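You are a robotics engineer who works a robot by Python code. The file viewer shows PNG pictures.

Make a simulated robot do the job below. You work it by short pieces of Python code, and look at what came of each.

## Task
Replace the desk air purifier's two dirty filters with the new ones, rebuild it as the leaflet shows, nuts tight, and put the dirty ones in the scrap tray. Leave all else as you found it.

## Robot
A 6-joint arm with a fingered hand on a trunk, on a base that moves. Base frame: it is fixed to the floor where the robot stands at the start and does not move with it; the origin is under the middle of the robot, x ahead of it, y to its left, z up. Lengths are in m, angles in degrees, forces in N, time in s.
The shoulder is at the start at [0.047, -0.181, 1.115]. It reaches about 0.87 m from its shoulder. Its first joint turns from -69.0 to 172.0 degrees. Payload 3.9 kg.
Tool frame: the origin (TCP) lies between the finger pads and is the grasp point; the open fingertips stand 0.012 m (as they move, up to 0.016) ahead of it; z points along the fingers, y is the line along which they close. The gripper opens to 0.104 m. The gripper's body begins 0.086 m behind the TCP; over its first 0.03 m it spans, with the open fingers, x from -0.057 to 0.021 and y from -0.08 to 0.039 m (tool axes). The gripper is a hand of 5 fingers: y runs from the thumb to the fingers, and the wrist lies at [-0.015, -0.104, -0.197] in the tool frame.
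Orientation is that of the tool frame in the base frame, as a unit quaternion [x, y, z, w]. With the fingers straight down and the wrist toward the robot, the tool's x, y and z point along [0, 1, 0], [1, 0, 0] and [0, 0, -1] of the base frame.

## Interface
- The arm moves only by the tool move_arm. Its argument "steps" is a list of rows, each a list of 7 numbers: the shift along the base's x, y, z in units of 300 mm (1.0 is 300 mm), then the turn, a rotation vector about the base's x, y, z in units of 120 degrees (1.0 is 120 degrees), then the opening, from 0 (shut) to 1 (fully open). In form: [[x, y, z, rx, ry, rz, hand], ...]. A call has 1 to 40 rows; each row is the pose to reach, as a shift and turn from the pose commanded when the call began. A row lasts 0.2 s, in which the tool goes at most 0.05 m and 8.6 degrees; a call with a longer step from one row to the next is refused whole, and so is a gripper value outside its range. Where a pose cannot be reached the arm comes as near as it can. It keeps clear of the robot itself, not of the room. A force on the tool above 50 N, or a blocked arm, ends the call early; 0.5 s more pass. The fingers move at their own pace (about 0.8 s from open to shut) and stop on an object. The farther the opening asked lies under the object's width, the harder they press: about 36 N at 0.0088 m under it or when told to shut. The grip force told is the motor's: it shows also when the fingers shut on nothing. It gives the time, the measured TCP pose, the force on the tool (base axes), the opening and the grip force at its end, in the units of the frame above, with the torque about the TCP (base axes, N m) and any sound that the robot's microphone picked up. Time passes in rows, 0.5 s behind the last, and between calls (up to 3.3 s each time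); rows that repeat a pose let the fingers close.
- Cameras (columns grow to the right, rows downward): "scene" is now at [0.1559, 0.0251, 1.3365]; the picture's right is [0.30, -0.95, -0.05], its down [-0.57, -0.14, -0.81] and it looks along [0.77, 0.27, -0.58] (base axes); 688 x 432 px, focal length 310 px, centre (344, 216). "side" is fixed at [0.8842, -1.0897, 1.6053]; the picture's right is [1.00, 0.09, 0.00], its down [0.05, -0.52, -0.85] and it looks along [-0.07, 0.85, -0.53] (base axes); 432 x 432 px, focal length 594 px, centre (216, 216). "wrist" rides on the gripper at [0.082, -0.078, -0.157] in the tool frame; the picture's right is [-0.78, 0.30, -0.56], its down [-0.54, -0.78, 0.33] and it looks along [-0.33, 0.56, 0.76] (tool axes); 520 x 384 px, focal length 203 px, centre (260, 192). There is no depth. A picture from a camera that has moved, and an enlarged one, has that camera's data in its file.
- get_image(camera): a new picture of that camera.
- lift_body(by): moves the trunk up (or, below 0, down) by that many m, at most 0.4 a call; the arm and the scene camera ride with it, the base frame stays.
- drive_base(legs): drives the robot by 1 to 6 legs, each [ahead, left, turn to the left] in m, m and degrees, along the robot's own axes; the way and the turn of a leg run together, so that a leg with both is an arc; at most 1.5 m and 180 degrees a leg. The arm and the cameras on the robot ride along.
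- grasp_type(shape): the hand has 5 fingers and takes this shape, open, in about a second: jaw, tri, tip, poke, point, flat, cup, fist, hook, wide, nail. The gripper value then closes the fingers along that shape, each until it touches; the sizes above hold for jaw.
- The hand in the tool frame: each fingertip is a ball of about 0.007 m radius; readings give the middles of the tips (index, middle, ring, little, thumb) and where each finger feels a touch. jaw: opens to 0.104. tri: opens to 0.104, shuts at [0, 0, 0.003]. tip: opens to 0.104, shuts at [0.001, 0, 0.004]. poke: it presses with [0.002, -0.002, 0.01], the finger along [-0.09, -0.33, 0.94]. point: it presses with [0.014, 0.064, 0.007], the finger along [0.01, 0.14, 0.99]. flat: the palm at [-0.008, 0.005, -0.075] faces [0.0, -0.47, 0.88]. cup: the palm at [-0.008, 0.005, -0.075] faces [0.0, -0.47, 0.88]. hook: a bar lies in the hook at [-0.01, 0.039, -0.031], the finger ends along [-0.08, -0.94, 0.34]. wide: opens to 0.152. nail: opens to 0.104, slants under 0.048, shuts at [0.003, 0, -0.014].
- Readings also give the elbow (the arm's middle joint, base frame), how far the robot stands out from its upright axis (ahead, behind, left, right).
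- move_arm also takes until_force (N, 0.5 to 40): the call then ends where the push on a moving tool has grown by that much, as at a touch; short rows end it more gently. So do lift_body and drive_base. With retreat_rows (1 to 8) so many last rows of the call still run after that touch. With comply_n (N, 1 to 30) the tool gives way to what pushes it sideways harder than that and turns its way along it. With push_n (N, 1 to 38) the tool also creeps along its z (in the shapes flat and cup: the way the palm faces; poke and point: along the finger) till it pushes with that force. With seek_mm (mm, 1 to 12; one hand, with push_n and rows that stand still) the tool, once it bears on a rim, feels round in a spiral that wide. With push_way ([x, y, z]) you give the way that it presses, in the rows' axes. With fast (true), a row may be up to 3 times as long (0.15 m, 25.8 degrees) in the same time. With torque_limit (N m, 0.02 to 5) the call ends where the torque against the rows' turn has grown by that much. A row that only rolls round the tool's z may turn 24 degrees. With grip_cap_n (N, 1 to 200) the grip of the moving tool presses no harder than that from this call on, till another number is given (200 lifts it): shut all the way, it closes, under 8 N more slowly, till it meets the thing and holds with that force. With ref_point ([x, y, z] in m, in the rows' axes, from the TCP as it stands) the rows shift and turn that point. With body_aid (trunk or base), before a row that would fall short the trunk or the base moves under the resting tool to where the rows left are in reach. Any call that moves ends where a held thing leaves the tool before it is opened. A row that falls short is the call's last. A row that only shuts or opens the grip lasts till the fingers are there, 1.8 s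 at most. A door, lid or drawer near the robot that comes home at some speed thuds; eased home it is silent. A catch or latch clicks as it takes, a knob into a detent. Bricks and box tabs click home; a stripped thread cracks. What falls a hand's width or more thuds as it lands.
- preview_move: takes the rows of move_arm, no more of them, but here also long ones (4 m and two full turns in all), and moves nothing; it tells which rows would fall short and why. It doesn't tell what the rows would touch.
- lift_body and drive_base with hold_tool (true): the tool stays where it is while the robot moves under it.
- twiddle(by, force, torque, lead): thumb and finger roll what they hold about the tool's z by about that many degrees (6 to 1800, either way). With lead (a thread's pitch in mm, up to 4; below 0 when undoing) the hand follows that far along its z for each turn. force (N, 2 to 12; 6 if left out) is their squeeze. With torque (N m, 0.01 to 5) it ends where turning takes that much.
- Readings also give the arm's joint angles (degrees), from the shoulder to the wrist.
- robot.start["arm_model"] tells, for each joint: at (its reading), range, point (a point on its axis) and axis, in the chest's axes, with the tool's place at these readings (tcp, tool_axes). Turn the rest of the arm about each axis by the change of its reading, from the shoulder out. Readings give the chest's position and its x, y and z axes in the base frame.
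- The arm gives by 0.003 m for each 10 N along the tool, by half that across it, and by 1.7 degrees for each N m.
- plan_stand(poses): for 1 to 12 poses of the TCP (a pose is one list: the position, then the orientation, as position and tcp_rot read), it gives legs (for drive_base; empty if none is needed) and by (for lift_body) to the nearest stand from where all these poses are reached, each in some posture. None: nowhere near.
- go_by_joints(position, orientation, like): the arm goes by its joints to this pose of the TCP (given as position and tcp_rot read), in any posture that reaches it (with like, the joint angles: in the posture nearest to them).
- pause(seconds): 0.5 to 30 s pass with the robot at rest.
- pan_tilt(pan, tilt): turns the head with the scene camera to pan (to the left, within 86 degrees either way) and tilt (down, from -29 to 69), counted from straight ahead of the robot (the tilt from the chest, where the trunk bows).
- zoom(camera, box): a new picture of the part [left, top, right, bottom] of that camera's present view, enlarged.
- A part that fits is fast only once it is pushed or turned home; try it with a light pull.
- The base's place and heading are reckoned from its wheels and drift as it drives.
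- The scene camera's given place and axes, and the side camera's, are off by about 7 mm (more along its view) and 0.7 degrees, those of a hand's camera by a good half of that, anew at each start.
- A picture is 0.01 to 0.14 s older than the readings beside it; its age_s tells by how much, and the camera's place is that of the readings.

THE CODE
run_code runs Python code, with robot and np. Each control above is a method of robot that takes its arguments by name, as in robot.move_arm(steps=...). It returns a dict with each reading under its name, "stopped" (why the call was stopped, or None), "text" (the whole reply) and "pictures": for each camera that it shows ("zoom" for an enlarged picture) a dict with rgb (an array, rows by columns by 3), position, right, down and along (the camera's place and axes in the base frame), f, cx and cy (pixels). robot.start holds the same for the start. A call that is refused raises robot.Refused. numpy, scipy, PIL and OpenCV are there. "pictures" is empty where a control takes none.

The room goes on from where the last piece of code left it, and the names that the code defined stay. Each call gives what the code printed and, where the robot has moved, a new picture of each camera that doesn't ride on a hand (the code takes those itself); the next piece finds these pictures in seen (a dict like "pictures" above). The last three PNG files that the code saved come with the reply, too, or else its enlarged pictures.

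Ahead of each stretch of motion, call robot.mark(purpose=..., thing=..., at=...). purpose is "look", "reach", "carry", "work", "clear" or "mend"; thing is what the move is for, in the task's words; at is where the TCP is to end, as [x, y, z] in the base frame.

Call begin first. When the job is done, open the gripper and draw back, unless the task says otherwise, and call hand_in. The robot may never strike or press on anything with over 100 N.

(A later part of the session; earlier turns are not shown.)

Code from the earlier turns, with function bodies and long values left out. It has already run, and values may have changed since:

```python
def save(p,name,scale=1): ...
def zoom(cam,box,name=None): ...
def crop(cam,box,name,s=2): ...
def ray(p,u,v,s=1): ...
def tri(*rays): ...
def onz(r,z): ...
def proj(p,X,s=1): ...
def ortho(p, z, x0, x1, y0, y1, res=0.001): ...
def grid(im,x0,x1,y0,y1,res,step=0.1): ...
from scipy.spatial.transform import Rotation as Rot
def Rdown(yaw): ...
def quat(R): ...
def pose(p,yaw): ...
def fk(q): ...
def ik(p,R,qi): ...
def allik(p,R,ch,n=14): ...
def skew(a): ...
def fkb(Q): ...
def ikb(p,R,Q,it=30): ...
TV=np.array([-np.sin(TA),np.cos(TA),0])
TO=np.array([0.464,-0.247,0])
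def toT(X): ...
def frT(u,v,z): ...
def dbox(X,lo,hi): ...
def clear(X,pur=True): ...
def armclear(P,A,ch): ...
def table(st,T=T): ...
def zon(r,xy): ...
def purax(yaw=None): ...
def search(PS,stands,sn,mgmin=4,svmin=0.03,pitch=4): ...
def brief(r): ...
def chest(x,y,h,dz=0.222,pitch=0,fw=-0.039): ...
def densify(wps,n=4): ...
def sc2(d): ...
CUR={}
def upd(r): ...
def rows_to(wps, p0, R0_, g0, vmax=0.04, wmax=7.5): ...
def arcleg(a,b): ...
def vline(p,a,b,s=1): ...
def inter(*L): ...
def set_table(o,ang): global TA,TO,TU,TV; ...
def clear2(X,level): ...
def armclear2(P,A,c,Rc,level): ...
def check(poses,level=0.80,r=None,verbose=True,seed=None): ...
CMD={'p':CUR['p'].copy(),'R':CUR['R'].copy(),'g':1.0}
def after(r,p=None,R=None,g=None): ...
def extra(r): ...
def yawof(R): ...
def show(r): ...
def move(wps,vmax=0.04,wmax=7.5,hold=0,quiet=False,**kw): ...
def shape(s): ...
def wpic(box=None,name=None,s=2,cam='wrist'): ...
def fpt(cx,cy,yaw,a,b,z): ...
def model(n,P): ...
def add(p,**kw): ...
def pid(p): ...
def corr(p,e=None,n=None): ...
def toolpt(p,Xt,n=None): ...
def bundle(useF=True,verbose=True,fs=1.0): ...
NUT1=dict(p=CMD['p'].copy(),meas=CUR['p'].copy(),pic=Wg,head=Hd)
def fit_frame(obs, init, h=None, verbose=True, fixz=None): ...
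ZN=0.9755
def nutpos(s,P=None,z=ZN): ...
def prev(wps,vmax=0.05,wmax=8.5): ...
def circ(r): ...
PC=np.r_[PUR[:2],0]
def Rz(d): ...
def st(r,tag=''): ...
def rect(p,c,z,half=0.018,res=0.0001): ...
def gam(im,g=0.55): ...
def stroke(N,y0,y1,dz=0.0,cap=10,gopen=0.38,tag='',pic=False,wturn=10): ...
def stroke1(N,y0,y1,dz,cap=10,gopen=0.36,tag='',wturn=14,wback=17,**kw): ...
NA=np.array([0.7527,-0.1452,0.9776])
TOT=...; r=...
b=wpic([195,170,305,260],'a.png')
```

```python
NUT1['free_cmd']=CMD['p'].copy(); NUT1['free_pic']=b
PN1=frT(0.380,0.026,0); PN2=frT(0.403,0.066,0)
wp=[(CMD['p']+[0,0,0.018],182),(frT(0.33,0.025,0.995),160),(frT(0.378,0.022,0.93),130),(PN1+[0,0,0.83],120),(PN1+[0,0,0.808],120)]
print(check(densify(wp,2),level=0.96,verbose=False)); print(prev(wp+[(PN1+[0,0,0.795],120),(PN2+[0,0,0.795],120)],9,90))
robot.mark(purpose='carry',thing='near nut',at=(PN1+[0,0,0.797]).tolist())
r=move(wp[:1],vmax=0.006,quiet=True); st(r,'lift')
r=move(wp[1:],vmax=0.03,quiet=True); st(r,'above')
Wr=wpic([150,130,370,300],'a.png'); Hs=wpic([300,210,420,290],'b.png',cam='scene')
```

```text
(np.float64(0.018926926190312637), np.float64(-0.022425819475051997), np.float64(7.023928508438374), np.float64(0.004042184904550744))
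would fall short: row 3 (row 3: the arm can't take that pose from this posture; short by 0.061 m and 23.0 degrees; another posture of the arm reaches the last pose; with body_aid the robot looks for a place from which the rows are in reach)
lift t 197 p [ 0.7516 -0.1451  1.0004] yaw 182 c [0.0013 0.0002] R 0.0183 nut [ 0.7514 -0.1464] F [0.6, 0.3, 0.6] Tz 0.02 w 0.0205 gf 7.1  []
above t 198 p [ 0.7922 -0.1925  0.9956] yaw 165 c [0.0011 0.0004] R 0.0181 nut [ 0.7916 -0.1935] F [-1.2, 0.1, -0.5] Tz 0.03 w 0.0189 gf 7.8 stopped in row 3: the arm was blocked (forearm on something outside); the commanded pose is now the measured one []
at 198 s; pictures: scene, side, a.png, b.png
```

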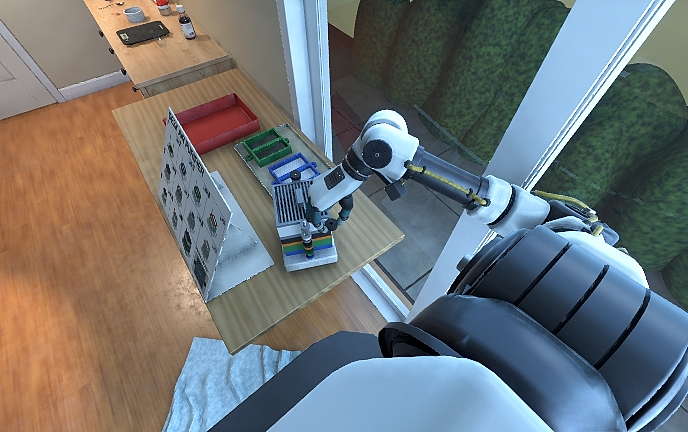

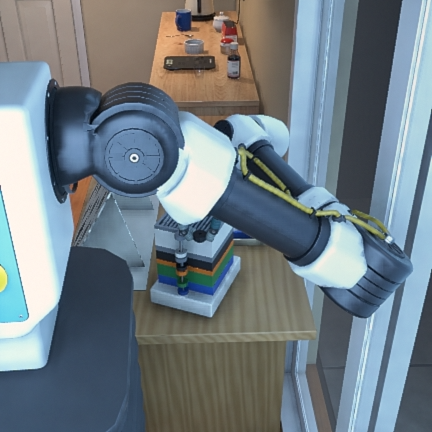

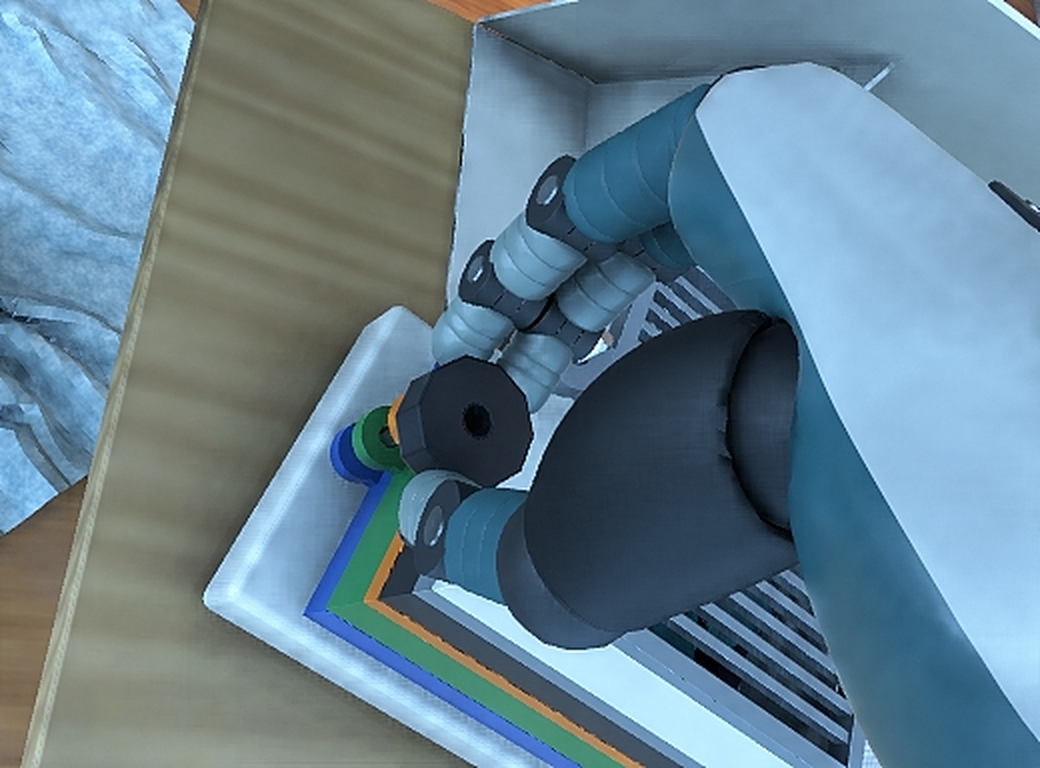

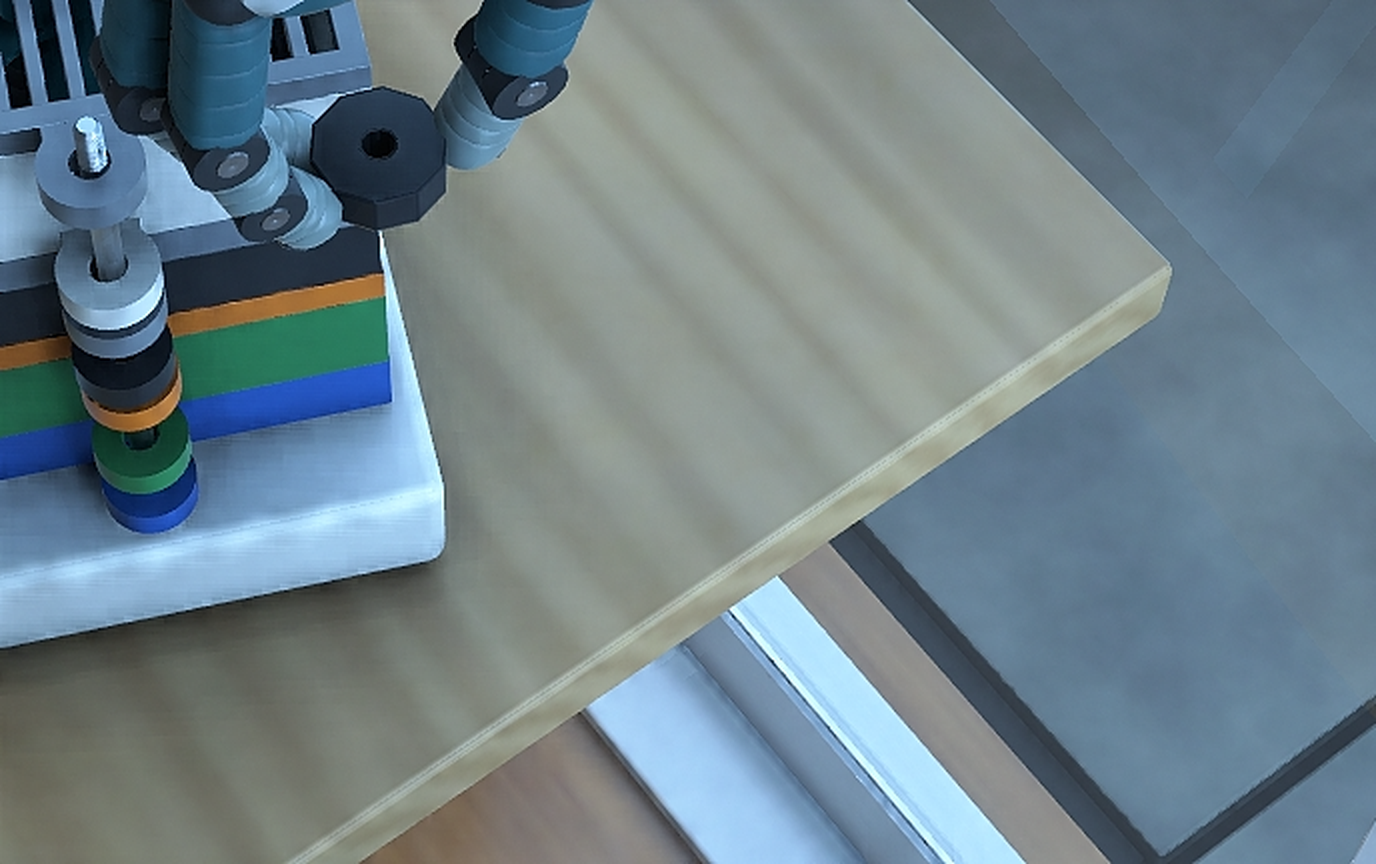

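```python
print(r['text'])
check([(CUR['p'],CUR['R'])],level=0.96)
# elbow position over candidate places and headings
for (u,v,z) in [(0.31,0.04,0.99),(0.33,0.03,0.95),(0.36,0.025,0.90),(0.38,0.025,0.85),(0.38,0.026,0.797),(0.403,0.066,0.797),(0.40,0.10,0.99),(0.41,0.08,0.92)]:
    for yw in (150,125,100,85):
        print(yw,end=' '); check([(frT(u,v,z),yw)],level=0.96,seed=[0,25,0,115,40,-75,-20])
```

```text
t: 198.3
position: [0.7922, -0.1925, 0.9956]
tcp_rot: [-0.612, 0.791, 0.004, -0.005]
contact_force: [-1.2, 0.1, -0.5]
wrist_torque: [-0.02, -0.05, 0.03]
gripper_width: 0.0189
gripper_force: 7.8
shape: tri
fingertips: [[0.0084, 0.0169, 0.0038], [-0.008, 0.016, 0.0044], [-0.0248, -0.004, -0.0656], [-0.0369, -0.0054, -0.0699], [-0.0001, -0.0177, 0.0025]]
touch: [[0.0078, 0.0115, 0.0036], [-0.0053, 0.0109, 0.004], -, -, [0.0005, -0.0127, 0.0029]]
joint angles: [-5.4, 54.3, 0.0, 126.5, 80.1, -75.9, -38.1]
elbow: [1.0151, -0.4978, 1.1524]
joints allow a turn about the tool's z of: [80.0, -40.0]
the forearm leant on something, up to 47 N
trunk travel left (down, up): [-0.448, 0.009]
robot x, y, heading: [0.5692, -0.5729, 96.7]
stands out: [0.415, 0.306, 0.284, 0.533]
chest position: [0.5763, -0.6004, 1.3438]
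chest axes: [[-0.1209, 0.9927, -0.0008], [-0.9927, -0.1209, 0.0026], [0.0025, 0.0011, 1.0]]
head pan, tilt: [-40.1, 55.1]
stops so far: 3
stopped in row 3: the arm was blocked (forearm on something outside); the commanded pose is now the measured one
[0.312 0.043 0.996] [ -5.  55.   0. 126.  81. -76. -39.] elT [ 0.51 -0.27  1.15] err 0.000 cl 0.022 mg 18 sv 0.049
150 [0.31 0.04 0.99] [-13.  57.   0. 131.  68. -66. -21.] elT [ 0.52 -0.3   1.16] err 0.000 cl 0.021 mg 13 sv 0.040
125 [0.31 0.04 0.99] [-18.  47.   0. 137.  43. -69.   6.] elT [ 0.49 -0.33  1.12] err 0.000 cl 0.052 mg 7 sv 0.036
100 [0.31 0.04 0.99] [-13.  22.   0. 139.  16. -86.  14.] elT [ 0.37 -0.34  1.04] err 0.000 cl 0.171 mg 5 sv 0.046
85 [0.31 0.04 0.99] [ -9.   7.   0. 137.  -2. -92.  15.] elT [ 0.29 -0.32  1.02] err 0.000 cl 0.174 mg 7 sv 0.056
150 [0.33 0.03 0.95] [-19.  57.   0. 127.  69. -59. -27.] elT [ 0.52 -0.31  1.17] err 0.000 cl 0.018 mg 17 sv 0.045
125 [0.33 0.03 0.95] [-24.  50.   0. 132.  42. -58.   4.] elT [ 0.5  -0.35  1.14] err 0.000 cl 0.042 mg 12 sv 0.042
100 [0.33 0.03 0.95] [-21.  29.   0. 135.  17. -74.  17.] elT [ 0.41 -0.37  1.06] err 0.000 cl 0.135 mg 9 sv 0.052
85 [0.33 0.03 0.95] [-17.  15.   0. 134.   2. -81.  21.] elT [ 0.33 -0.36  1.03] err 0.000 cl 0.147 mg 10 sv 0.060
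150 [0.36  0.025 0.9  ] [-20.  54.   0. 118.  71. -56. -37.] elT [ 0.51 -0.33  1.15] err 0.000 cl 0.028 mg 26 sv 0.059
125 [0.36  0.025 0.9  ] [-27.  49.   0. 124.  45. -50.  -4.] elT [ 0.5  -0.36  1.14] err 0.000 cl 0.045 mg 20 sv 0.059
100 [0.36  0.025 0.9  ] [-26.  33.   0. 126.  19. -60.  19.] elT [ 0.43 -0.39  1.08] err 0.000 cl 0.110 mg 18 sv 0.066
85 [0.36  0.025 0.9  ] [-23.  23.   0. 126.   5. -67.  27.] elT [ 0.38 -0.39  1.05] err 0.000 cl 0.119 mg 18 sv 0.073
150 [0.38  0.025 0.85 ] [-18.  47.   0. 108.  71. -58. -48.] elT [ 0.49 -0.33  1.12] err 0.000 cl 0.052 mg 36 sv 0.079
125 [0.38  0.025 0.85 ] [-25.  43.   0. 115.  48. -48. -16.] elT [ 0.47 -0.36  1.11] err 0.000 cl 0.070 mg 29 sv 0.080
100 [0.38  0.025 0.85 ] [-26.  31.   0. 117.  20. -51.  13.] elT [ 0.42 -0.39  1.08] err 0.000 cl 0.105 mg 27 sv 0.088
85 [0.38  0.025 0.85 ] [-24.  23.   0. 117.   5. -57.  27.] elT [ 0.38 -0.39  1.06] err 0.000 cl 0.101 mg 27 sv 0.094
150 [0.38  0.026 0.797] [-13.  38.   0.  99.  68. -61. -58.] elT [ 0.45 -0.32  1.08] err 0.000 cl 0.077 mg 45 sv 0.091
125 [0.38  0.026 0.797] [-20.  34.   0. 105.  48. -48. -27.] elT [ 0.43 -0.36  1.08] err 0.000 cl 0.092 mg 39 sv 0.086
100 [0.38  0.026 0.797] [-23.  25.   0. 107.  20. -46.   5.] elT [ 0.39 -0.38  1.06] err 0.000 cl 0.098 mg 37 sv 0.101
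85 [0.38  0.026 0.797] [-22.  18.   0. 106.   4. -49.  23.] elT [ 0.35 -0.39  1.04] err 0.000 cl 0.093 mg 38 sv 0.107
150 [0.403 0.066 0.797] [ -4.  36.   0.  89.  69. -65. -63.] elT [ 0.44 -0.28  1.08] err 0.000 cl 0.068 mg 50 sv 0.093
125 [0.403 0.066 0.797] [-12.  34.   0.  97.  52. -51. -32.] elT [ 0.43 -0.32  1.07] err 0.000 cl 0.089 mg 47 sv 0.086
100 [0.403 0.066 0.797] [-15.  27.   0. 100.  25. -47.   2.] elT [ 0.4  -0.34  1.05] err 0.000 cl 0.080 mg 44 sv 0.098
85 [0.403 0.066 0.797] [-15.  21.   0. 100.   8. -49.  21.] elT [ 0.37 -0.35  1.04] err 0.000 cl 0.070 mg 44 sv 0.106
150 [0.4  0.1  0.99] [ -1.  60.   0. 111.  83. -69. -37.] elT [ 0.53 -0.26  1.18] err 0.000 cl -0.008 mg 33 sv 0.054
125 [0.4  0.1  0.99] [-13.  64.   0. 120.  62. -54.  -2.] elT [ 0.54 -0.29  1.2 ] err 0.000 cl 0.001 mg 24 sv 0.039
100 [0.4  0.1  0.99] [-13.  52.   0. 125.  36. -66.  26.] elT [ 0.51 -0.3   1.14] err 0.000 cl 0.036 mg 19 sv 0.044
85 [0.4  0.1  0.99] [ -8.  40.   0. 126.  21. -78.  34.] elT [ 0.46 -0.3   1.09] err 0.000 cl 0.082 mg 18 sv 0.053
150 [0.41 0.08 0.92] [ -7.  54.   0. 106.  79. -65. -46.] elT [ 0.51 -0.28  1.15] err 0.000 cl 0.010 mg 38 sv 0.067
125 [0.41 0.08 0.92] [-17.  55.   0. 114.  58. -52. -11.] elT [ 0.52 -0.31  1.15] err 0.000 cl 0.027 mg 30 sv 0.062
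100 [0.41 0.08 0.92] [-18.  45.   0. 118.  30. -58.  20.] elT [ 0.48 -0.33  1.11] err 0.000 cl 0.063 mg 26 sv 0.066
85 [0.41 0.08 0.92] [-15.  36.   0. 119.  16. -66.  31.] elT [ 0.44 -0.33  1.08] err 0.000 cl 0.102 mg 25 sv 0.072
at 198 s; pictures: none, as the robot has not moved
```

```python
LEVEL=[0.961]
def clear2(X,level):
    Xt=toT(X); pu,pv=purax()
    d=dbox(Xt,[0,0,0.745],[0.55,1.1,0.785])
    d=np.minimum(d,0.595-Xt[...,0])
    d=np.minimum(d,dbox(Xt,[0.578,-0.19,0],[0.7,-0.09,2.5]))
    d=np.minimum(d,dbox(Xt,[0.56,0.55,0],[0.7,2,2.5]))
    d=np.minimum(d,dbox(Xt,[0.0,0.135,0.77],[0.17,0.57,1.05]))
    Xp=np.stack([(X-PC)@pu,(X-PC)@pv,X[...,2]],-1)
    d=np.minimum(d,dbox(Xp,[-.063,-.063,0.77],[.063,.063,level]))
    for s in (-1,1): d=np.minimum(d,dbox(Xp,[-.004,s*.073-.004,0.77],[.004,s*.073+.004,0.976]))
    return d
def armclear2(P,A,c,Rc,level):
    Pw=np.einsum('nij,nkj->nki',Rc,P)+c[:,None]; Aw=np.einsum('nij,nkj->nki',Rc,A)
    w5=Pw[:,4]+Aw[:,4]*0.205; el=Pw[:,4]-Aw[:,4]*0.1
    segs=[(Pw[:,1],Pw[:,3],0.055),(Pw[:,3],Pw[:,3],0.088),(el,Pw[:,4],0.055),(el,w5,0.04),(w5,Pw[:,5],0.045),(Pw[:,5],Pw[:,6],0.04)]
    out=np.full(len(P),9.)
    for a,b,r_ in segs:
        for s in np.linspace(0,1,9): out=np.minimum(out,clear2(a+(b-a)*s,level)-r_)
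    return out,Pw[:,3],w5
def norm_wps(wps):
    W=[]; Rl=CMD['R']; gl=CMD['g']
    for w in wps:
        p,R,g=(list(w)+[None,None])[:3]
        R=Rl if R is None else (Rdown(R) if np.isscalar(R) else R); g=gl if g is None else g
        W.append((np.array(p,float),R,g)); Rl,gl=R,g
    return W
def rows_poses(rows): return [(CMD['p']+0.3*np.array(x[:3]),Rot.from_rotvec(np.radians(120*np.array(x[3:6]))).as_matrix()@CMD['R']) for x in rows]
class Unsafe(Exception): pass
def gate(rows,clmin=0.012,verbose=False):
    c0=check([(CMD['p'],CMD['R'])],LEVEL[0],verbose=False)
    e,cl,mg,sv=check(rows_poses(rows),LEVEL[0],verbose=verbose)
    t=robot.preview_move(steps=rows)['text']
    ok=e<1.5e-3 and cl>min(clmin,c0[1]-0.001) and mg>min(2.5,c0[2]-0.3) and sv>min(0.028,c0[3]-0.002) and 'every row is in reach' in t
    msg='err %.4f cl %.3f mg %.1f sv %.3f | %s'%(e,cl,mg,sv,t.split('\n')[0])
    return ok,msg
def move(wps,vmax=0.04,wmax=7.5,hold=0,quiet=False,dry=False,clmin=0.012,**kw):
    W=norm_wps(wps)
    rows=rows_to(W,CMD['p'],CMD['R'],CMD['g'],vmax,wmax); rows+= [rows[-1]]*hold
    ok,msg=gate(rows,clmin,verbose=(dry=='v'))
    if dry: print(ok,msg,len(rows),'rows'); return ok
    if not ok: raise Unsafe(msg)
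    r=robot.move_arm(steps=rows,**kw); after(r,*W[-1])
    if not quiet: show(r)
    elif r['stopped']: print('STOPPED',r['stopped'])
    return r
wp=[(frT(0.28,0.05,0.997),160),(frT(0.28,0.055,0.997),115),(frT(0.33,0.035,0.995),95),(frT(0.378,0.022,0.96),92),(PN1+[0,0,0.86],105),(PN1+[0,0,0.81],115)]
move(wp,vmax=0.03,dry='v')
```

```text
[0.296 0.047 0.996] [ -4.  48.   0. 127.  75. -80. -35.] elT [ 0.49 -0.27  1.12] err 0.000 cl 0.016 mg 17 sv 0.053
[0.28  0.05  0.997] [ -2.  41.   0. 129.  68. -85. -31.] elT [ 0.46 -0.27  1.1 ] err 0.000 cl 0.044 mg 15 sv 0.056
[0.28  0.051 0.997] [ -4.  41.   0. 131.  63. -82. -24.] elT [ 0.46 -0.28  1.09] err 0.000 cl 0.045 mg 13 sv 0.053
[0.28  0.052 0.997] [ -6.  40.   0. 133.  57. -81. -17.] elT [ 0.46 -0.29  1.09] err 0.000 cl 0.051 mg 11 sv 0.050
[0.28  0.053 0.997] [ -7.  36.   0. 135.  49. -82. -11.] elT [ 0.44 -0.29  1.08] err 0.000 cl 0.065 mg 9 sv 0.049
[0.28  0.053 0.997] [ -8.  32.   0. 136.  42. -84.  -6.] elT [ 0.42 -0.3   1.06] err 0.000 cl 0.086 mg 8 sv 0.048
[0.28  0.054 0.997] [ -8.  26.   0. 137.  34. -87.  -2.] elT [ 0.39 -0.3   1.05] err 0.000 cl 0.115 mg 7 sv 0.048
[0.28  0.055 0.997] [ -7.  20.   0. 137.  25. -90.   0.] elT [ 0.36 -0.3   1.03] err 0.000 cl 0.149 mg 7 sv 0.049
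[0.297 0.048 0.996] [-10.  23.   0. 139.  22. -88.   8.] elT [ 0.38 -0.32  1.04] err 0.000 cl 0.131 mg 5 sv 0.046
[0.313 0.042 0.996] [-13.  26.   0. 139.  19. -85.  16.] elT [ 0.39 -0.33  1.05] err 0.000 cl 0.113 mg 5 sv 0.042
[0.33  0.035 0.995] [-16.  30.   0. 140.  16. -84.  24.] elT [ 0.41 -0.35  1.06] err 0.000 cl 0.094 mg 4 sv 0.039
[0.346 0.031 0.983] [-22.  38.   0. 139.  18. -76.  31.] elT [ 0.45 -0.36  1.09] err 0.000 cl 0.055 mg 5 sv 0.035
[0.362 0.026 0.972] [-27.  46.   0. 137.  18. -68.  38.] elT [ 0.49 -0.37  1.13] err 0.000 cl 0.021 mg 7 sv 0.031
[0.378 0.022 0.96 ] [-33.  53.   0. 135.  16. -60.  47.] elT [ 0.52 -0.37  1.16] err 0.000 cl -0.008 mg 9 sv 0.024
[0.379 0.023 0.935] [-31.  47.   0. 131.  18. -59.  36.] elT [ 0.49 -0.38  1.13] err 0.000 cl 0.017 mg 13 sv 0.040
[0.379 0.024 0.91 ] [-29.  42.   0. 127.  20. -56.  27.] elT [ 0.47 -0.38  1.12] err 0.000 cl 0.035 mg 17 sv 0.055
[0.38  0.025 0.885] [-28.  38.   0. 123.  22. -53.  18.] elT [ 0.46 -0.39  1.1 ] err 0.000 cl 0.051 mg 21 sv 0.069
[0.38  0.026 0.86 ] [-26.  35.   0. 118.  25. -51.  10.] elT [ 0.44 -0.38  1.09] err 0.000 cl 0.065 mg 26 sv 0.082
[0.38  0.026 0.835] [-25.  34.   0. 114.  31. -48.  -0.] elT [ 0.43 -0.38  1.08] err 0.000 cl 0.073 mg 30 sv 0.091
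[0.38  0.026 0.81 ] [-23.  32.   0. 109.  36. -47. -11.] elT [ 0.43 -0.37  1.08] err 0.000 cl 0.081 mg 35 sv 0.091
False err 0.0000 cl -0.008 mg 4.0 sv 0.024 | every row is in reach 20 rows
at 198 s; pictures: scene, side
```

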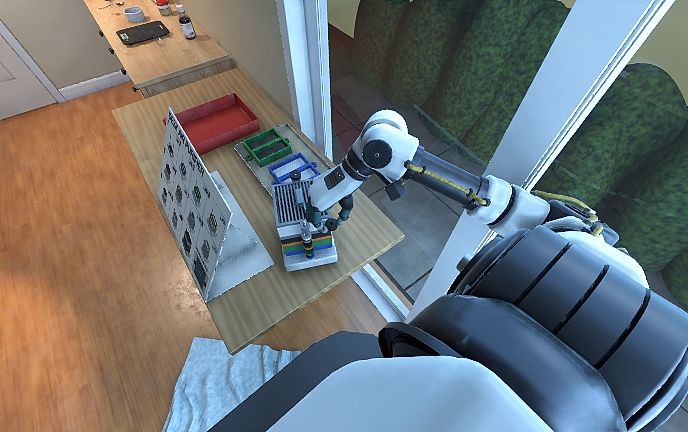

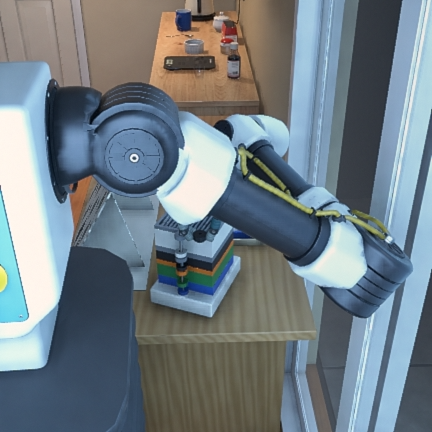

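```python
wp=[(frT(0.30,0.085,1.006),150),(frT(0.35,0.14,1.006),110),(frT(0.425,0.15,0.985),95),(frT(0.435,0.12,0.90),95),(frT(0.40,0.045,0.84),100),(PN1+[0,0,0.812],105)]
move(wp,vmax=0.03,dry='v')
wp2=[(frT(0.285,0.045,0.997),155),(frT(0.295,0.03,0.99),110),(frT(0.325,0.008,0.955),95),(frT(0.36,0.008,0.88),95),(PN1+[0,0,0.812],105)]
move(wp2,vmax=0.03,dry='v')
```

```text
[0.308 0.057 0.999] [ -3.  50.   0. 126.  76. -78. -34.] elT [ 0.5  -0.27  1.13] err 0.000 cl 0.008 mg 18 sv 0.053
[0.304 0.071 1.003] [ -0.  46.   0. 125.  70. -81. -29.] elT [ 0.48 -0.26  1.11] err 0.000 cl 0.026 mg 19 sv 0.057
[0.3   0.085 1.006] [  2.  41.   0. 125.  64. -84. -25.] elT [ 0.46 -0.25  1.1 ] err 0.000 cl 0.045 mg 19 sv 0.061
[0.308 0.094 1.006] [  2.  41.   0. 125.  60. -82. -19.] elT [ 0.46 -0.25  1.1 ] err 0.000 cl 0.046 mg 19 sv 0.060
[0.317 0.103 1.006] [  2.  40.   0. 124.  56. -81. -14.] elT [ 0.46 -0.25  1.09] err 0.000 cl 0.049 mg 20 sv 0.061
[0.325 0.112 1.006] [  2.  39.   0. 124.  51. -81.  -9.] elT [ 0.45 -0.25  1.09] err 0.000 cl 0.053 mg 20 sv 0.062
[0.333 0.122 1.006] [  2.  37.   0. 123.  46. -81.  -4.] elT [ 0.44 -0.25  1.08] err 0.000 cl 0.060 mg 21 sv 0.064
[0.342 0.131 1.006] [  3.  35.   0. 122.  41. -82.   0.] elT [ 0.43 -0.24  1.08] err 0.000 cl 0.068 mg 22 sv 0.066
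[0.35  0.14  1.006] [  5.  33.   0. 121.  35. -83.   5.] elT [ 0.42 -0.24  1.07] err 0.000 cl 0.077 mg 23 sv 0.069
[0.375 0.143 0.999] [  3.  36.   0. 118.  35. -79.   9.] elT [ 0.44 -0.25  1.08] err 0.000 cl 0.063 mg 26 sv 0.070
[0.4   0.147 0.992] [  2.  39.   0. 116.  34. -76.  14.] elT [ 0.45 -0.25  1.09] err 0.000 cl 0.053 mg 28 sv 0.070
[0.425 0.15  0.985] [  1.  41.   0. 113.  33. -73.  18.] elT [ 0.46 -0.26  1.1 ] err 0.000 cl 0.045 mg 31 sv 0.071
[0.427 0.142 0.964] [ -2.  41.   0. 112.  32. -69.  17.] elT [ 0.46 -0.27  1.09] err 0.000 cl 0.047 mg 32 sv 0.075
[0.43  0.135 0.942] [ -4.  40.   0. 111.  31. -66.  17.] elT [ 0.46 -0.28  1.09] err 0.000 cl 0.050 mg 33 sv 0.079
[0.432 0.128 0.921] [ -6.  39.   0. 109.  30. -63.  16.] elT [ 0.45 -0.29  1.09] err 0.000 cl 0.054 mg 35 sv 0.085
[0.435 0.12  0.9  ] [ -8.  38.   0. 107.  29. -60.  14.] elT [ 0.45 -0.3   1.08] err 0.000 cl 0.059 mg 37 sv 0.090
[0.426 0.101 0.885] [-12.  37.   0. 109.  28. -57.  14.] elT [ 0.45 -0.32  1.08] err 0.000 cl 0.061 mg 35 sv 0.091
[0.418 0.082 0.87 ] [-16.  36.   0. 110.  26. -55.  13.] elT [ 0.44 -0.33  1.08] err 0.000 cl 0.065 mg 34 sv 0.092
[0.409 0.064 0.855] [-19.  35.   0. 111.  25. -52.  12.] elT [ 0.44 -0.35  1.08] err 0.000 cl 0.071 mg 33 sv 0.093
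[0.4   0.045 0.84 ] [-22.  33.   0. 111.  24. -50.  11.] elT [ 0.43 -0.37  1.08] err 0.000 cl 0.078 mg 33 sv 0.095
[0.39  0.035 0.826] [-23.  31.   0. 111.  24. -48.   6.] elT [ 0.42 -0.37  1.07] err 0.000 cl 0.089 mg 33 sv 0.097
[0.38  0.026 0.812] [-23.  28.   0. 110.  25. -47.   2.] elT [ 0.41 -0.38  1.07] err 0.000 cl 0.099 mg 34 sv 0.097
True err 0.0000 cl 0.008 mg 18.4 sv 0.053 | every row is in reach 22 rows
[0.298 0.044 0.996] [ -6.  51.   0. 129.  74. -77. -32.] elT [ 0.5  -0.28  1.13] err 0.000 cl 0.007 mg 15 sv 0.049
[0.285 0.045 0.997] [ -6.  45.   0. 131.  66. -80. -26.] elT [ 0.48 -0.28  1.11] err 0.000 cl 0.028 mg 13 sv 0.050
[0.287 0.042 0.996] [ -9.  46.   0. 134.  61. -76. -18.] elT [ 0.48 -0.29  1.11] err 0.000 cl 0.025 mg 10 sv 0.046
[0.288 0.04  0.995] [-12.  45.   0. 136.  54. -74. -10.] elT [ 0.48 -0.31  1.11] err 0.000 cl 0.028 mg 8 sv 0.043
[0.29  0.038 0.994] [-14.  42.   0. 138.  47. -75.  -3.] elT [ 0.47 -0.32  1.1 ] err 0.000 cl 0.038 mg 6 sv 0.041
[0.292 0.035 0.992] [-15.  38.   0. 139.  39. -77.   2.] elT [ 0.45 -0.33  1.09] err 0.000 cl 0.056 mg 5 sv 0.040
[0.293 0.032 0.991] [-15.  32.   0. 140.  31. -81.   6.] elT [ 0.42 -0.34  1.07] err 0.000 cl 0.083 mg 4 sv 0.040
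[0.295 0.03  0.99 ] [-15.  25.   0. 141.  23. -84.   8.] elT [ 0.39 -0.34  1.05] err 0.000 cl 0.117 mg 3 sv 0.042
[0.31  0.019 0.972] [-20.  25.   0. 140.  17. -80.  14.] elT [ 0.39 -0.37  1.05] err 0.000 cl 0.118 mg 4 sv 0.044
[0.325 0.008 0.955] [-24.  24.   0. 139.  11. -76.  20.] elT [ 0.39 -0.39  1.06] err 0.000 cl 0.121 mg 5 sv 0.047
[0.337 0.008 0.93 ] [-26.  27.   0. 134.  11. -69.  22.] elT [ 0.4  -0.4   1.07] err 0.000 cl 0.108 mg 10 sv 0.054
[0.348 0.008 0.905] [-28.  28.   0. 130.  12. -63.  22.] elT [ 0.41 -0.4   1.07] err 0.000 cl 0.101 mg 14 sv 0.063
[0.36  0.008 0.88 ] [-29.  28.   0. 125.  12. -58.  21.] elT [ 0.41 -0.41  1.07] err 0.000 cl 0.098 mg 19 sv 0.073
[0.367 0.014 0.857] [-27.  29.   0. 120.  16. -54.  16.] elT [ 0.41 -0.4   1.07] err 0.000 cl 0.097 mg 24 sv 0.084
[0.373 0.02  0.835] [-26.  29.   0. 115.  20. -50.   9.] elT [ 0.41 -0.39  1.07] err 0.000 cl 0.098 mg 29 sv 0.094
[0.38  0.026 0.812] [-23.  28.   0. 110.  25. -47.   2.] elT [ 0.41 -0.38  1.07] err 0.000 cl 0.099 mg 34 sv 0.097
True err 0.0000 cl 0.007 mg 3.2 sv 0.040 | every row is in reach 16 rows
at 198 s; pictures: scene, side
```

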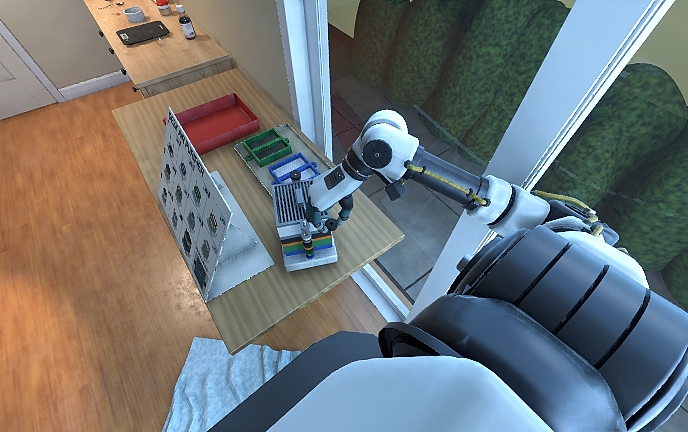

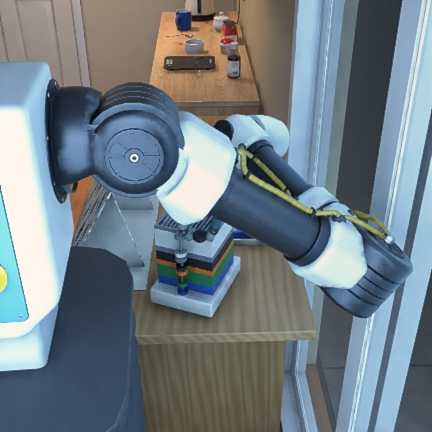

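```python
PN1=frT(0.383,0.026,0)
wp=[(frT(0.30,0.085,1.006),150),(frT(0.35,0.14,1.006),110),(frT(0.425,0.15,0.985),95),(frT(0.435,0.12,0.90),95),(frT(0.40,0.045,0.84),97),(PN1+[0,0,0.810],97)]
robot.mark(purpose='carry',thing='near nut',at=(PN1+[0,0,0.797]).tolist())
r=move(wp,vmax=0.03,quiet=True); st(r,'above')
Wr=wpic([150,130,370,300],'a.png')
if not r['stopped']:
    r=move([(PN1+[0,0,0.785],97)],vmax=0.002,until_force=2.5,quiet=True); st(r,'down'); print(extra(r))
Ws=wpic([150,130,370,300],'b.png')
```

```text
above t 203 p [ 0.8648 -0.2047  0.8094] yaw 97 c [0.0023 0.0004] R 0.0182 nut [ 0.8625 -0.2046] F [-0.4, 0.8, 0.0] Tz 0.01 w 0.0181 gf 6.8  []
STOPPED stopped in row 11: the force on the tool changed by as much as was asked; the commanded pose now lies on the row's line, as far along as the tool got
down t 206 p [ 0.8648 -0.2051  0.7936] yaw 97 c [ 0.0008 -0.    ] R 0.0177 nut [ 0.864  -0.2052] F [0.1, -0.1, -0.4] Tz 0.0 w 0.0194 gf 8.7 stopped in row 11: the force on the tool changed by as much as was asked; the commanded pose now lies on the row's line, as far along as the tool got []
['fingertips: [[0.0078, 0.0163, 0.0038], [-0.0089, 0.0148, 0.0033], [-0.0248, -0.004, -0.0656], [-0.0369, -0.0054, -0.0699], [-0.0001, -0.0177, 0.0025]]', 'touch: [[0.0063, 0.0121, 0.0041], [-0.0058, 0.0112, 0.0036], -, -, [0.0008, -0.0133, 0.0023]]', "joints allow a turn about the tool's z of: [70.0, -130.0]", "stopped in row 11: the force on the tool changed by as much as was asked; the commanded pose now lies on the row's line, as far along as the tool got"]
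at 206 s; pictures: scene, side, a.png, b.png
```

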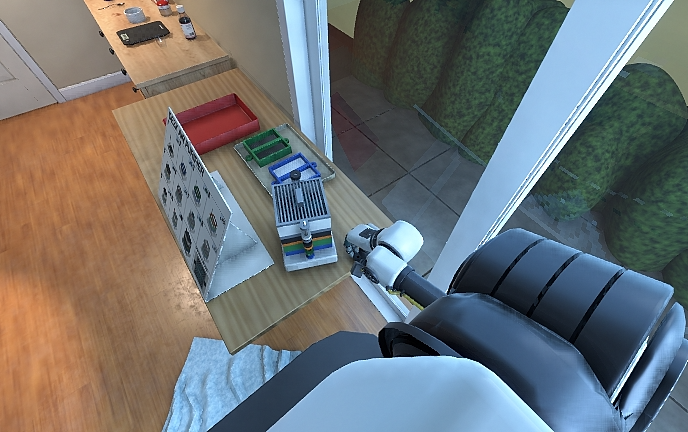

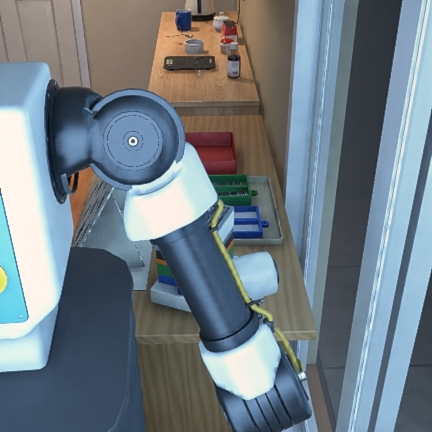

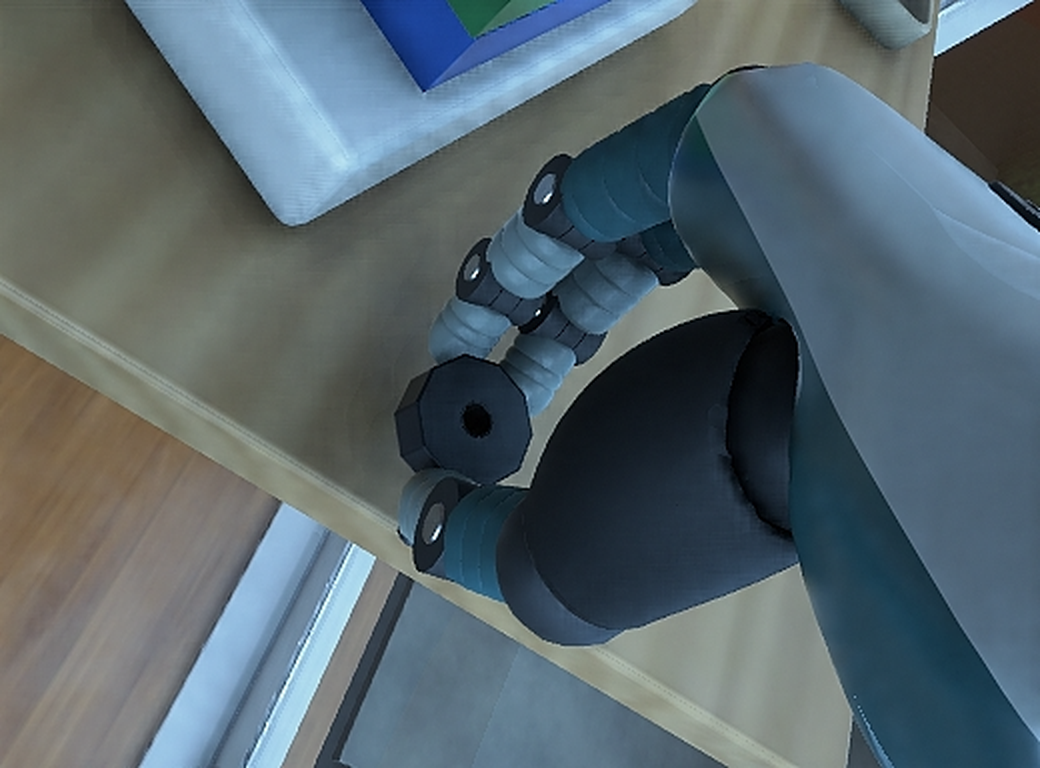

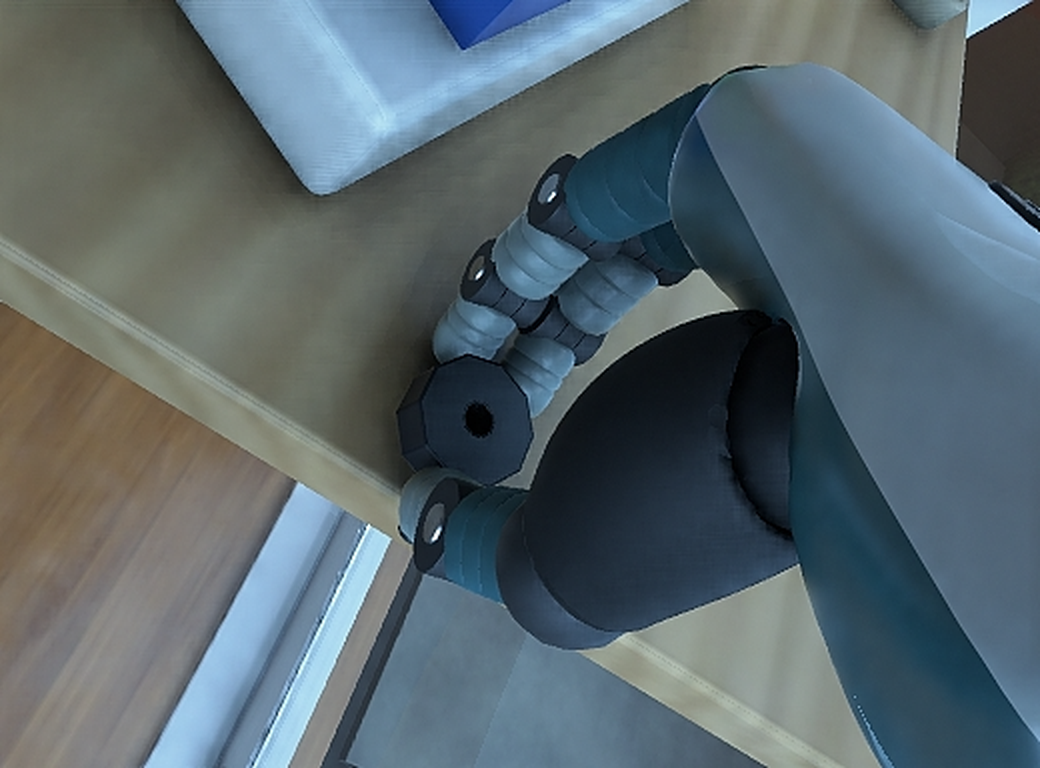

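```python
ZT=0.7795
e1=onz(ray(corr(Ws),0,238,2),ZT); e2=onz(ray(corr(Ws),390,487,2),ZT); e3=onz(ray(corr(Ws),835,768,2),ZT)
nn=onz(ray(corr(Ws),479,419,2),ZT+0.0144)
print(toT(np.array([e1,e2,e3,nn])),toT(onz(ray(corr(Ws),318,195,2),ZT)))
```

```text
[[0.2918 0.0115 0.7795]
 [0.377  0.0107 0.7795]
 [0.516  0.0101 0.7795]
 [0.383  0.0272 0.7939]] [0.3333 0.058  0.7795]
at 206 s; pictures: none, as the robot has not moved
```

```python
set_table(TO+0.011*TV,3.6)
def clear2(X,level):
    Xt=toT(X); pu,pv=purax()
    d=dbox(Xt,[0,0,0.745],[0.55,1.1,0.785])
    d=np.minimum(d,0.595-Xt[...,0])
    d=np.minimum(d,dbox(Xt,[0.578,-0.20,0],[0.7,-0.10,2.5]))
    d=np.minimum(d,dbox(Xt,[0.56,0.54,0],[0.7,2,2.5]))
    d=np.minimum(d,dbox(Xt,[0.0,0.125,0.77],[0.17,0.56,1.05]))
    Xp=np.stack([(X-PC)@pu,(X-PC)@pv,X[...,2]],-1)
    d=np.minimum(d,dbox(Xp,[-.063,-.063,0.77],[.063,.063,level]))
    for s in (-1,1): d=np.minimum(d,dbox(Xp,[-.004,s*.073-.004,0.77],[.004,s*.073+.004,0.976]))
    return d
PN1=frT(0.385,0.028,0)
r=move([((CMD['p']+PN1+[0,0,0.7936])/2+[0,0,0.004],),(PN1+[0,0,0.796],),(PN1+[0,0,0.7925],)],vmax=0.004,until_force=2.5,quiet=True); w=st(r,'down')
NUT1['park']=w.copy(); NUT1['park_cmd']=CMD['p'].copy()
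robot.mark(purpose='clear',thing='near nut',at=(PN1+[0,0,0.83]).tolist())
r=move([(CMD['p'],None,0.38),(CMD['p']+[0,0,0.03],None,0.42)],vmax=0.02,quiet=True)
Wt=wpic([150,130,370,300],'a.png')
NB=nutpos(1,z=0.9765); print(NB,toT(NB))
wp=[(frT(0.43,0.10,0.90),95),(frT(0.435,0.17,0.985),85),(frT(0.38,0.21,1.003),70),(NB+[0,0,0.022],62)]
move(wp,vmax=0.035,dry='v')
print(prev([(NB,y) for y in range(180,40,-10)],9,90))
```

```text
STOPPED stopped in row 5: the force on the tool changed by as much as was asked; the commanded pose now lies on the row's line, as far along as the tool got
down t 208 p [ 0.8646 -0.1933  0.7928] yaw 97 c [0.0013 0.0008] R 0.0185 nut [ 0.8632 -0.1927] F [0.4, -0.1, 0.1] Tz 0.01 w 0.0185 gf 8.4 stopped in row 5: the force on the tool changed by as much as was asked; the commanded pose now lies on the row's line, as far along as the tool got []
[ 0.8015 -0.0073  0.9765] [0.3324 0.2163 0.9765]
[0.395 0.045 0.842] [-19.  29.   0. 110.  20. -53.  13.] elT [ 0.41 -0.37  1.06] err 0.000 cl 0.085 mg 34 sv 0.099
[0.407 0.063 0.861] [-16.  33.   0. 110.  23. -55.  14.] elT [ 0.43 -0.35  1.07] err 0.000 cl 0.081 mg 34 sv 0.095
[0.418 0.082 0.881] [-13.  35.   0. 110.  25. -57.  15.] elT [ 0.44 -0.34  1.08] err 0.000 cl 0.069 mg 34 sv 0.091
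[0.43 0.1  0.9 ] [-10.  38.   0. 109.  28. -59.  16.] elT [ 0.45 -0.32  1.08] err 0.000 cl 0.059 mg 35 sv 0.088
[0.431 0.118 0.921] [ -6.  37.   0. 109.  27. -64.  17.] elT [ 0.44 -0.3   1.08] err 0.000 cl 0.063 mg 35 sv 0.087
[0.432 0.135 0.942] [ -1.  36.   0. 108.  26. -69.  19.] elT [ 0.44 -0.28  1.08] err 0.000 cl 0.069 mg 36 sv 0.086
[0.434 0.153 0.964] [  4.  35.   0. 107.  24. -73.  20.] elT [ 0.43 -0.25  1.08] err 0.000 cl 0.070 mg 37 sv 0.087
[0.435 0.17  0.985] [  9.  33.   0. 106.  23. -78.  20.] elT [ 0.42 -0.23  1.08] err 0.000 cl 0.072 mg 37 sv 0.089
[0.417 0.183 0.991] [ 14.  26.   0. 104.  14. -82.  21.] elT [ 0.38 -0.21  1.06] err 0.000 cl 0.107 mg 33 sv 0.097
[0.398 0.197 0.997] [ 18.  19.   0. 102.   5. -85.  23.] elT [ 0.35 -0.18  1.06] err 0.000 cl 0.138 mg 30 sv 0.104
[0.38  0.21  1.003] [ 21.  13.   0.  99.  -3. -87.  25.] elT [ 0.31 -0.16  1.06] err 0.000 cl 0.125 mg 28 sv 0.112
[0.356 0.213 1.001] [ 23.   8.   0.  97. -11. -88.  27.] elT [ 0.28 -0.16  1.05] err 0.000 cl 0.111 mg 27 sv 0.117
[0.332 0.216 0.998] [ 24.   2.   0.  95. -18. -88.  30.] elT [ 0.25 -0.15  1.06] err 0.000 cl 0.089 mg 25 sv 0.121
True err 0.0000 cl 0.059 mg 25.2 sv 0.086 | every row is in reach 13 rows
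every row is in reach
at 210 s; pictures: scene, side, a.png
```

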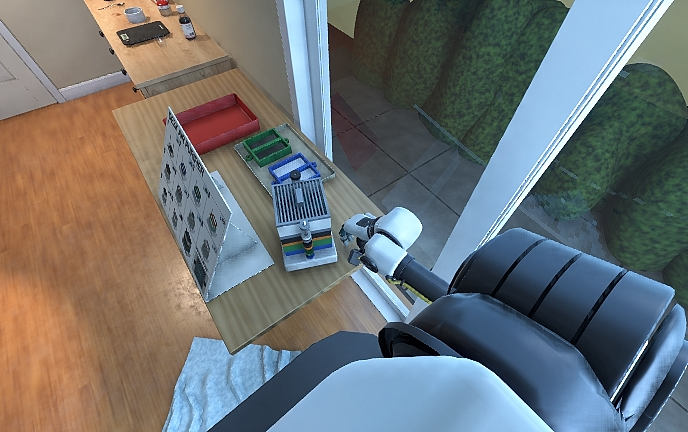

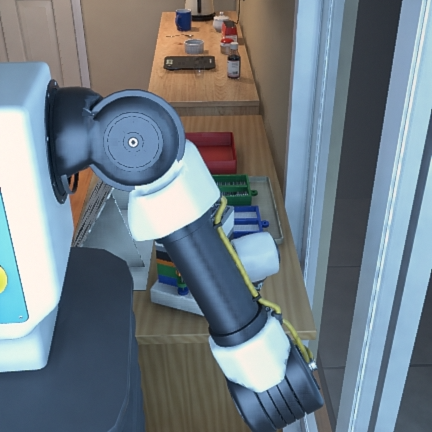

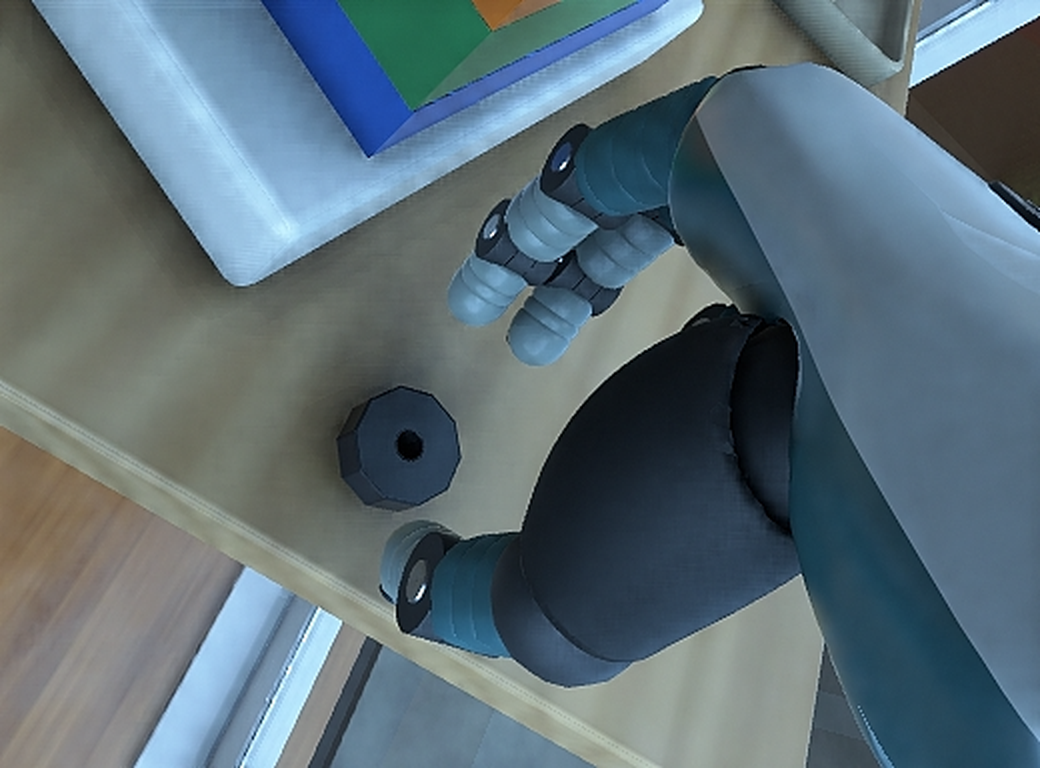

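```python
robot.mark(purpose='reach',thing='far nut',at=NB.tolist())
wp=[(frT(0.43,0.10,0.90),95),(frT(0.435,0.17,0.985),85),(frT(0.38,0.21,1.003),68),(NB+[0,0,0.022],55)]
r=move(wp,vmax=0.035,quiet=True)
Wu=wpic([150,130,370,300],'a.png')
print(proj(corr(Wu),NB-[0,0,0.001],2))
```

```text
[419.7679 458.4237]
at 214 s; pictures: scene, side, a.png
```

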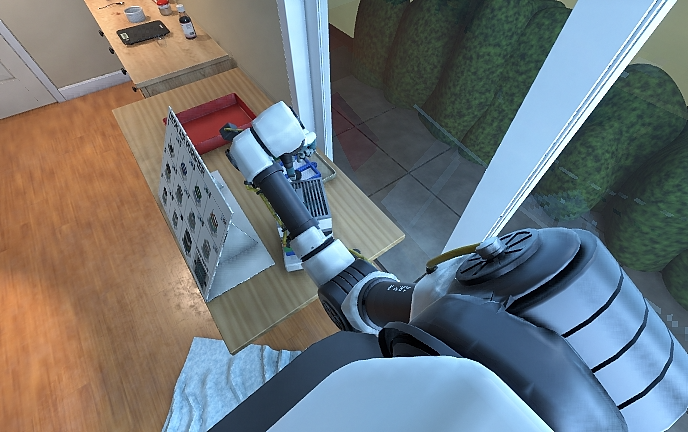

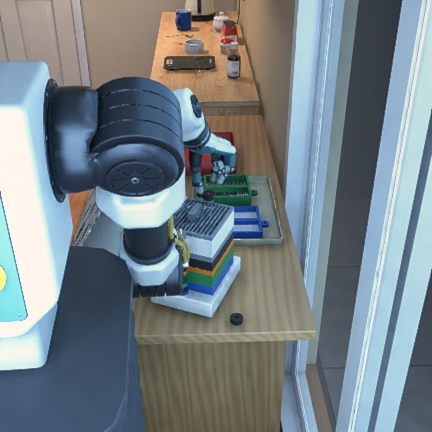

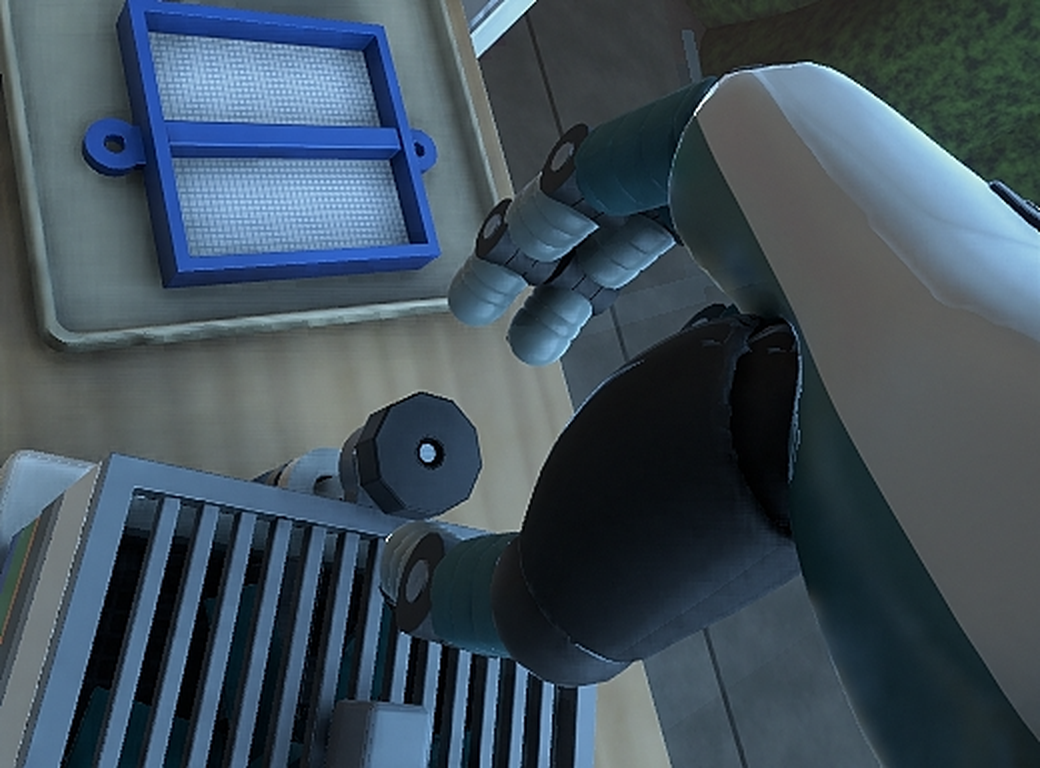

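```python
e=onz(ray(corr(Wu),430,453,2),ZN); print(e,NB)
NB=np.r_[(e[:2]+NB[:2])/2,0.9762]
r=move([(NB,55,0.40)],vmax=0.008,until_force=4,quiet=True)
if not r['stopped']:
    r=move([(NB,55,0.0)],hold=2,quiet=True,grip_cap_n=12); w=st(r,'shut'); print(extra(r))
Wv=wpic([195,170,305,260],'a.png')
```

```text
[ 0.8043 -0.0064  0.9755] [ 0.8015 -0.0073  0.9765]
shut t 217 p [ 0.8025 -0.0046  0.9748] yaw 55 c [-0.0021 -0.0019] R 0.0180 nut [ 0.8031 -0.0074] F [-0.01, 0.06, 0.09] Tz -0.01 w 0.0182 gf 12.2  []
['mean force: [-0.01, 0.06, 0.09]', 'fingertips: [[0.0087, 0.0125, 0.0043], [-0.0088, 0.0148, 0.0044], [-0.0252, -0.0068, -0.0612], [-0.0361, -0.0069, -0.0673], [0.0002, -0.0198, 0.0028]]', 'touch: [[0.0063, 0.0083, 0.0034], [-0.0068, 0.0107, 0.0038], -, -, [-0.0015, -0.0152, 0.0026]]', "joints allow a turn about the tool's z of: [80.0, -160.0]"]
at 217 s; pictures: scene, side, a.png
```

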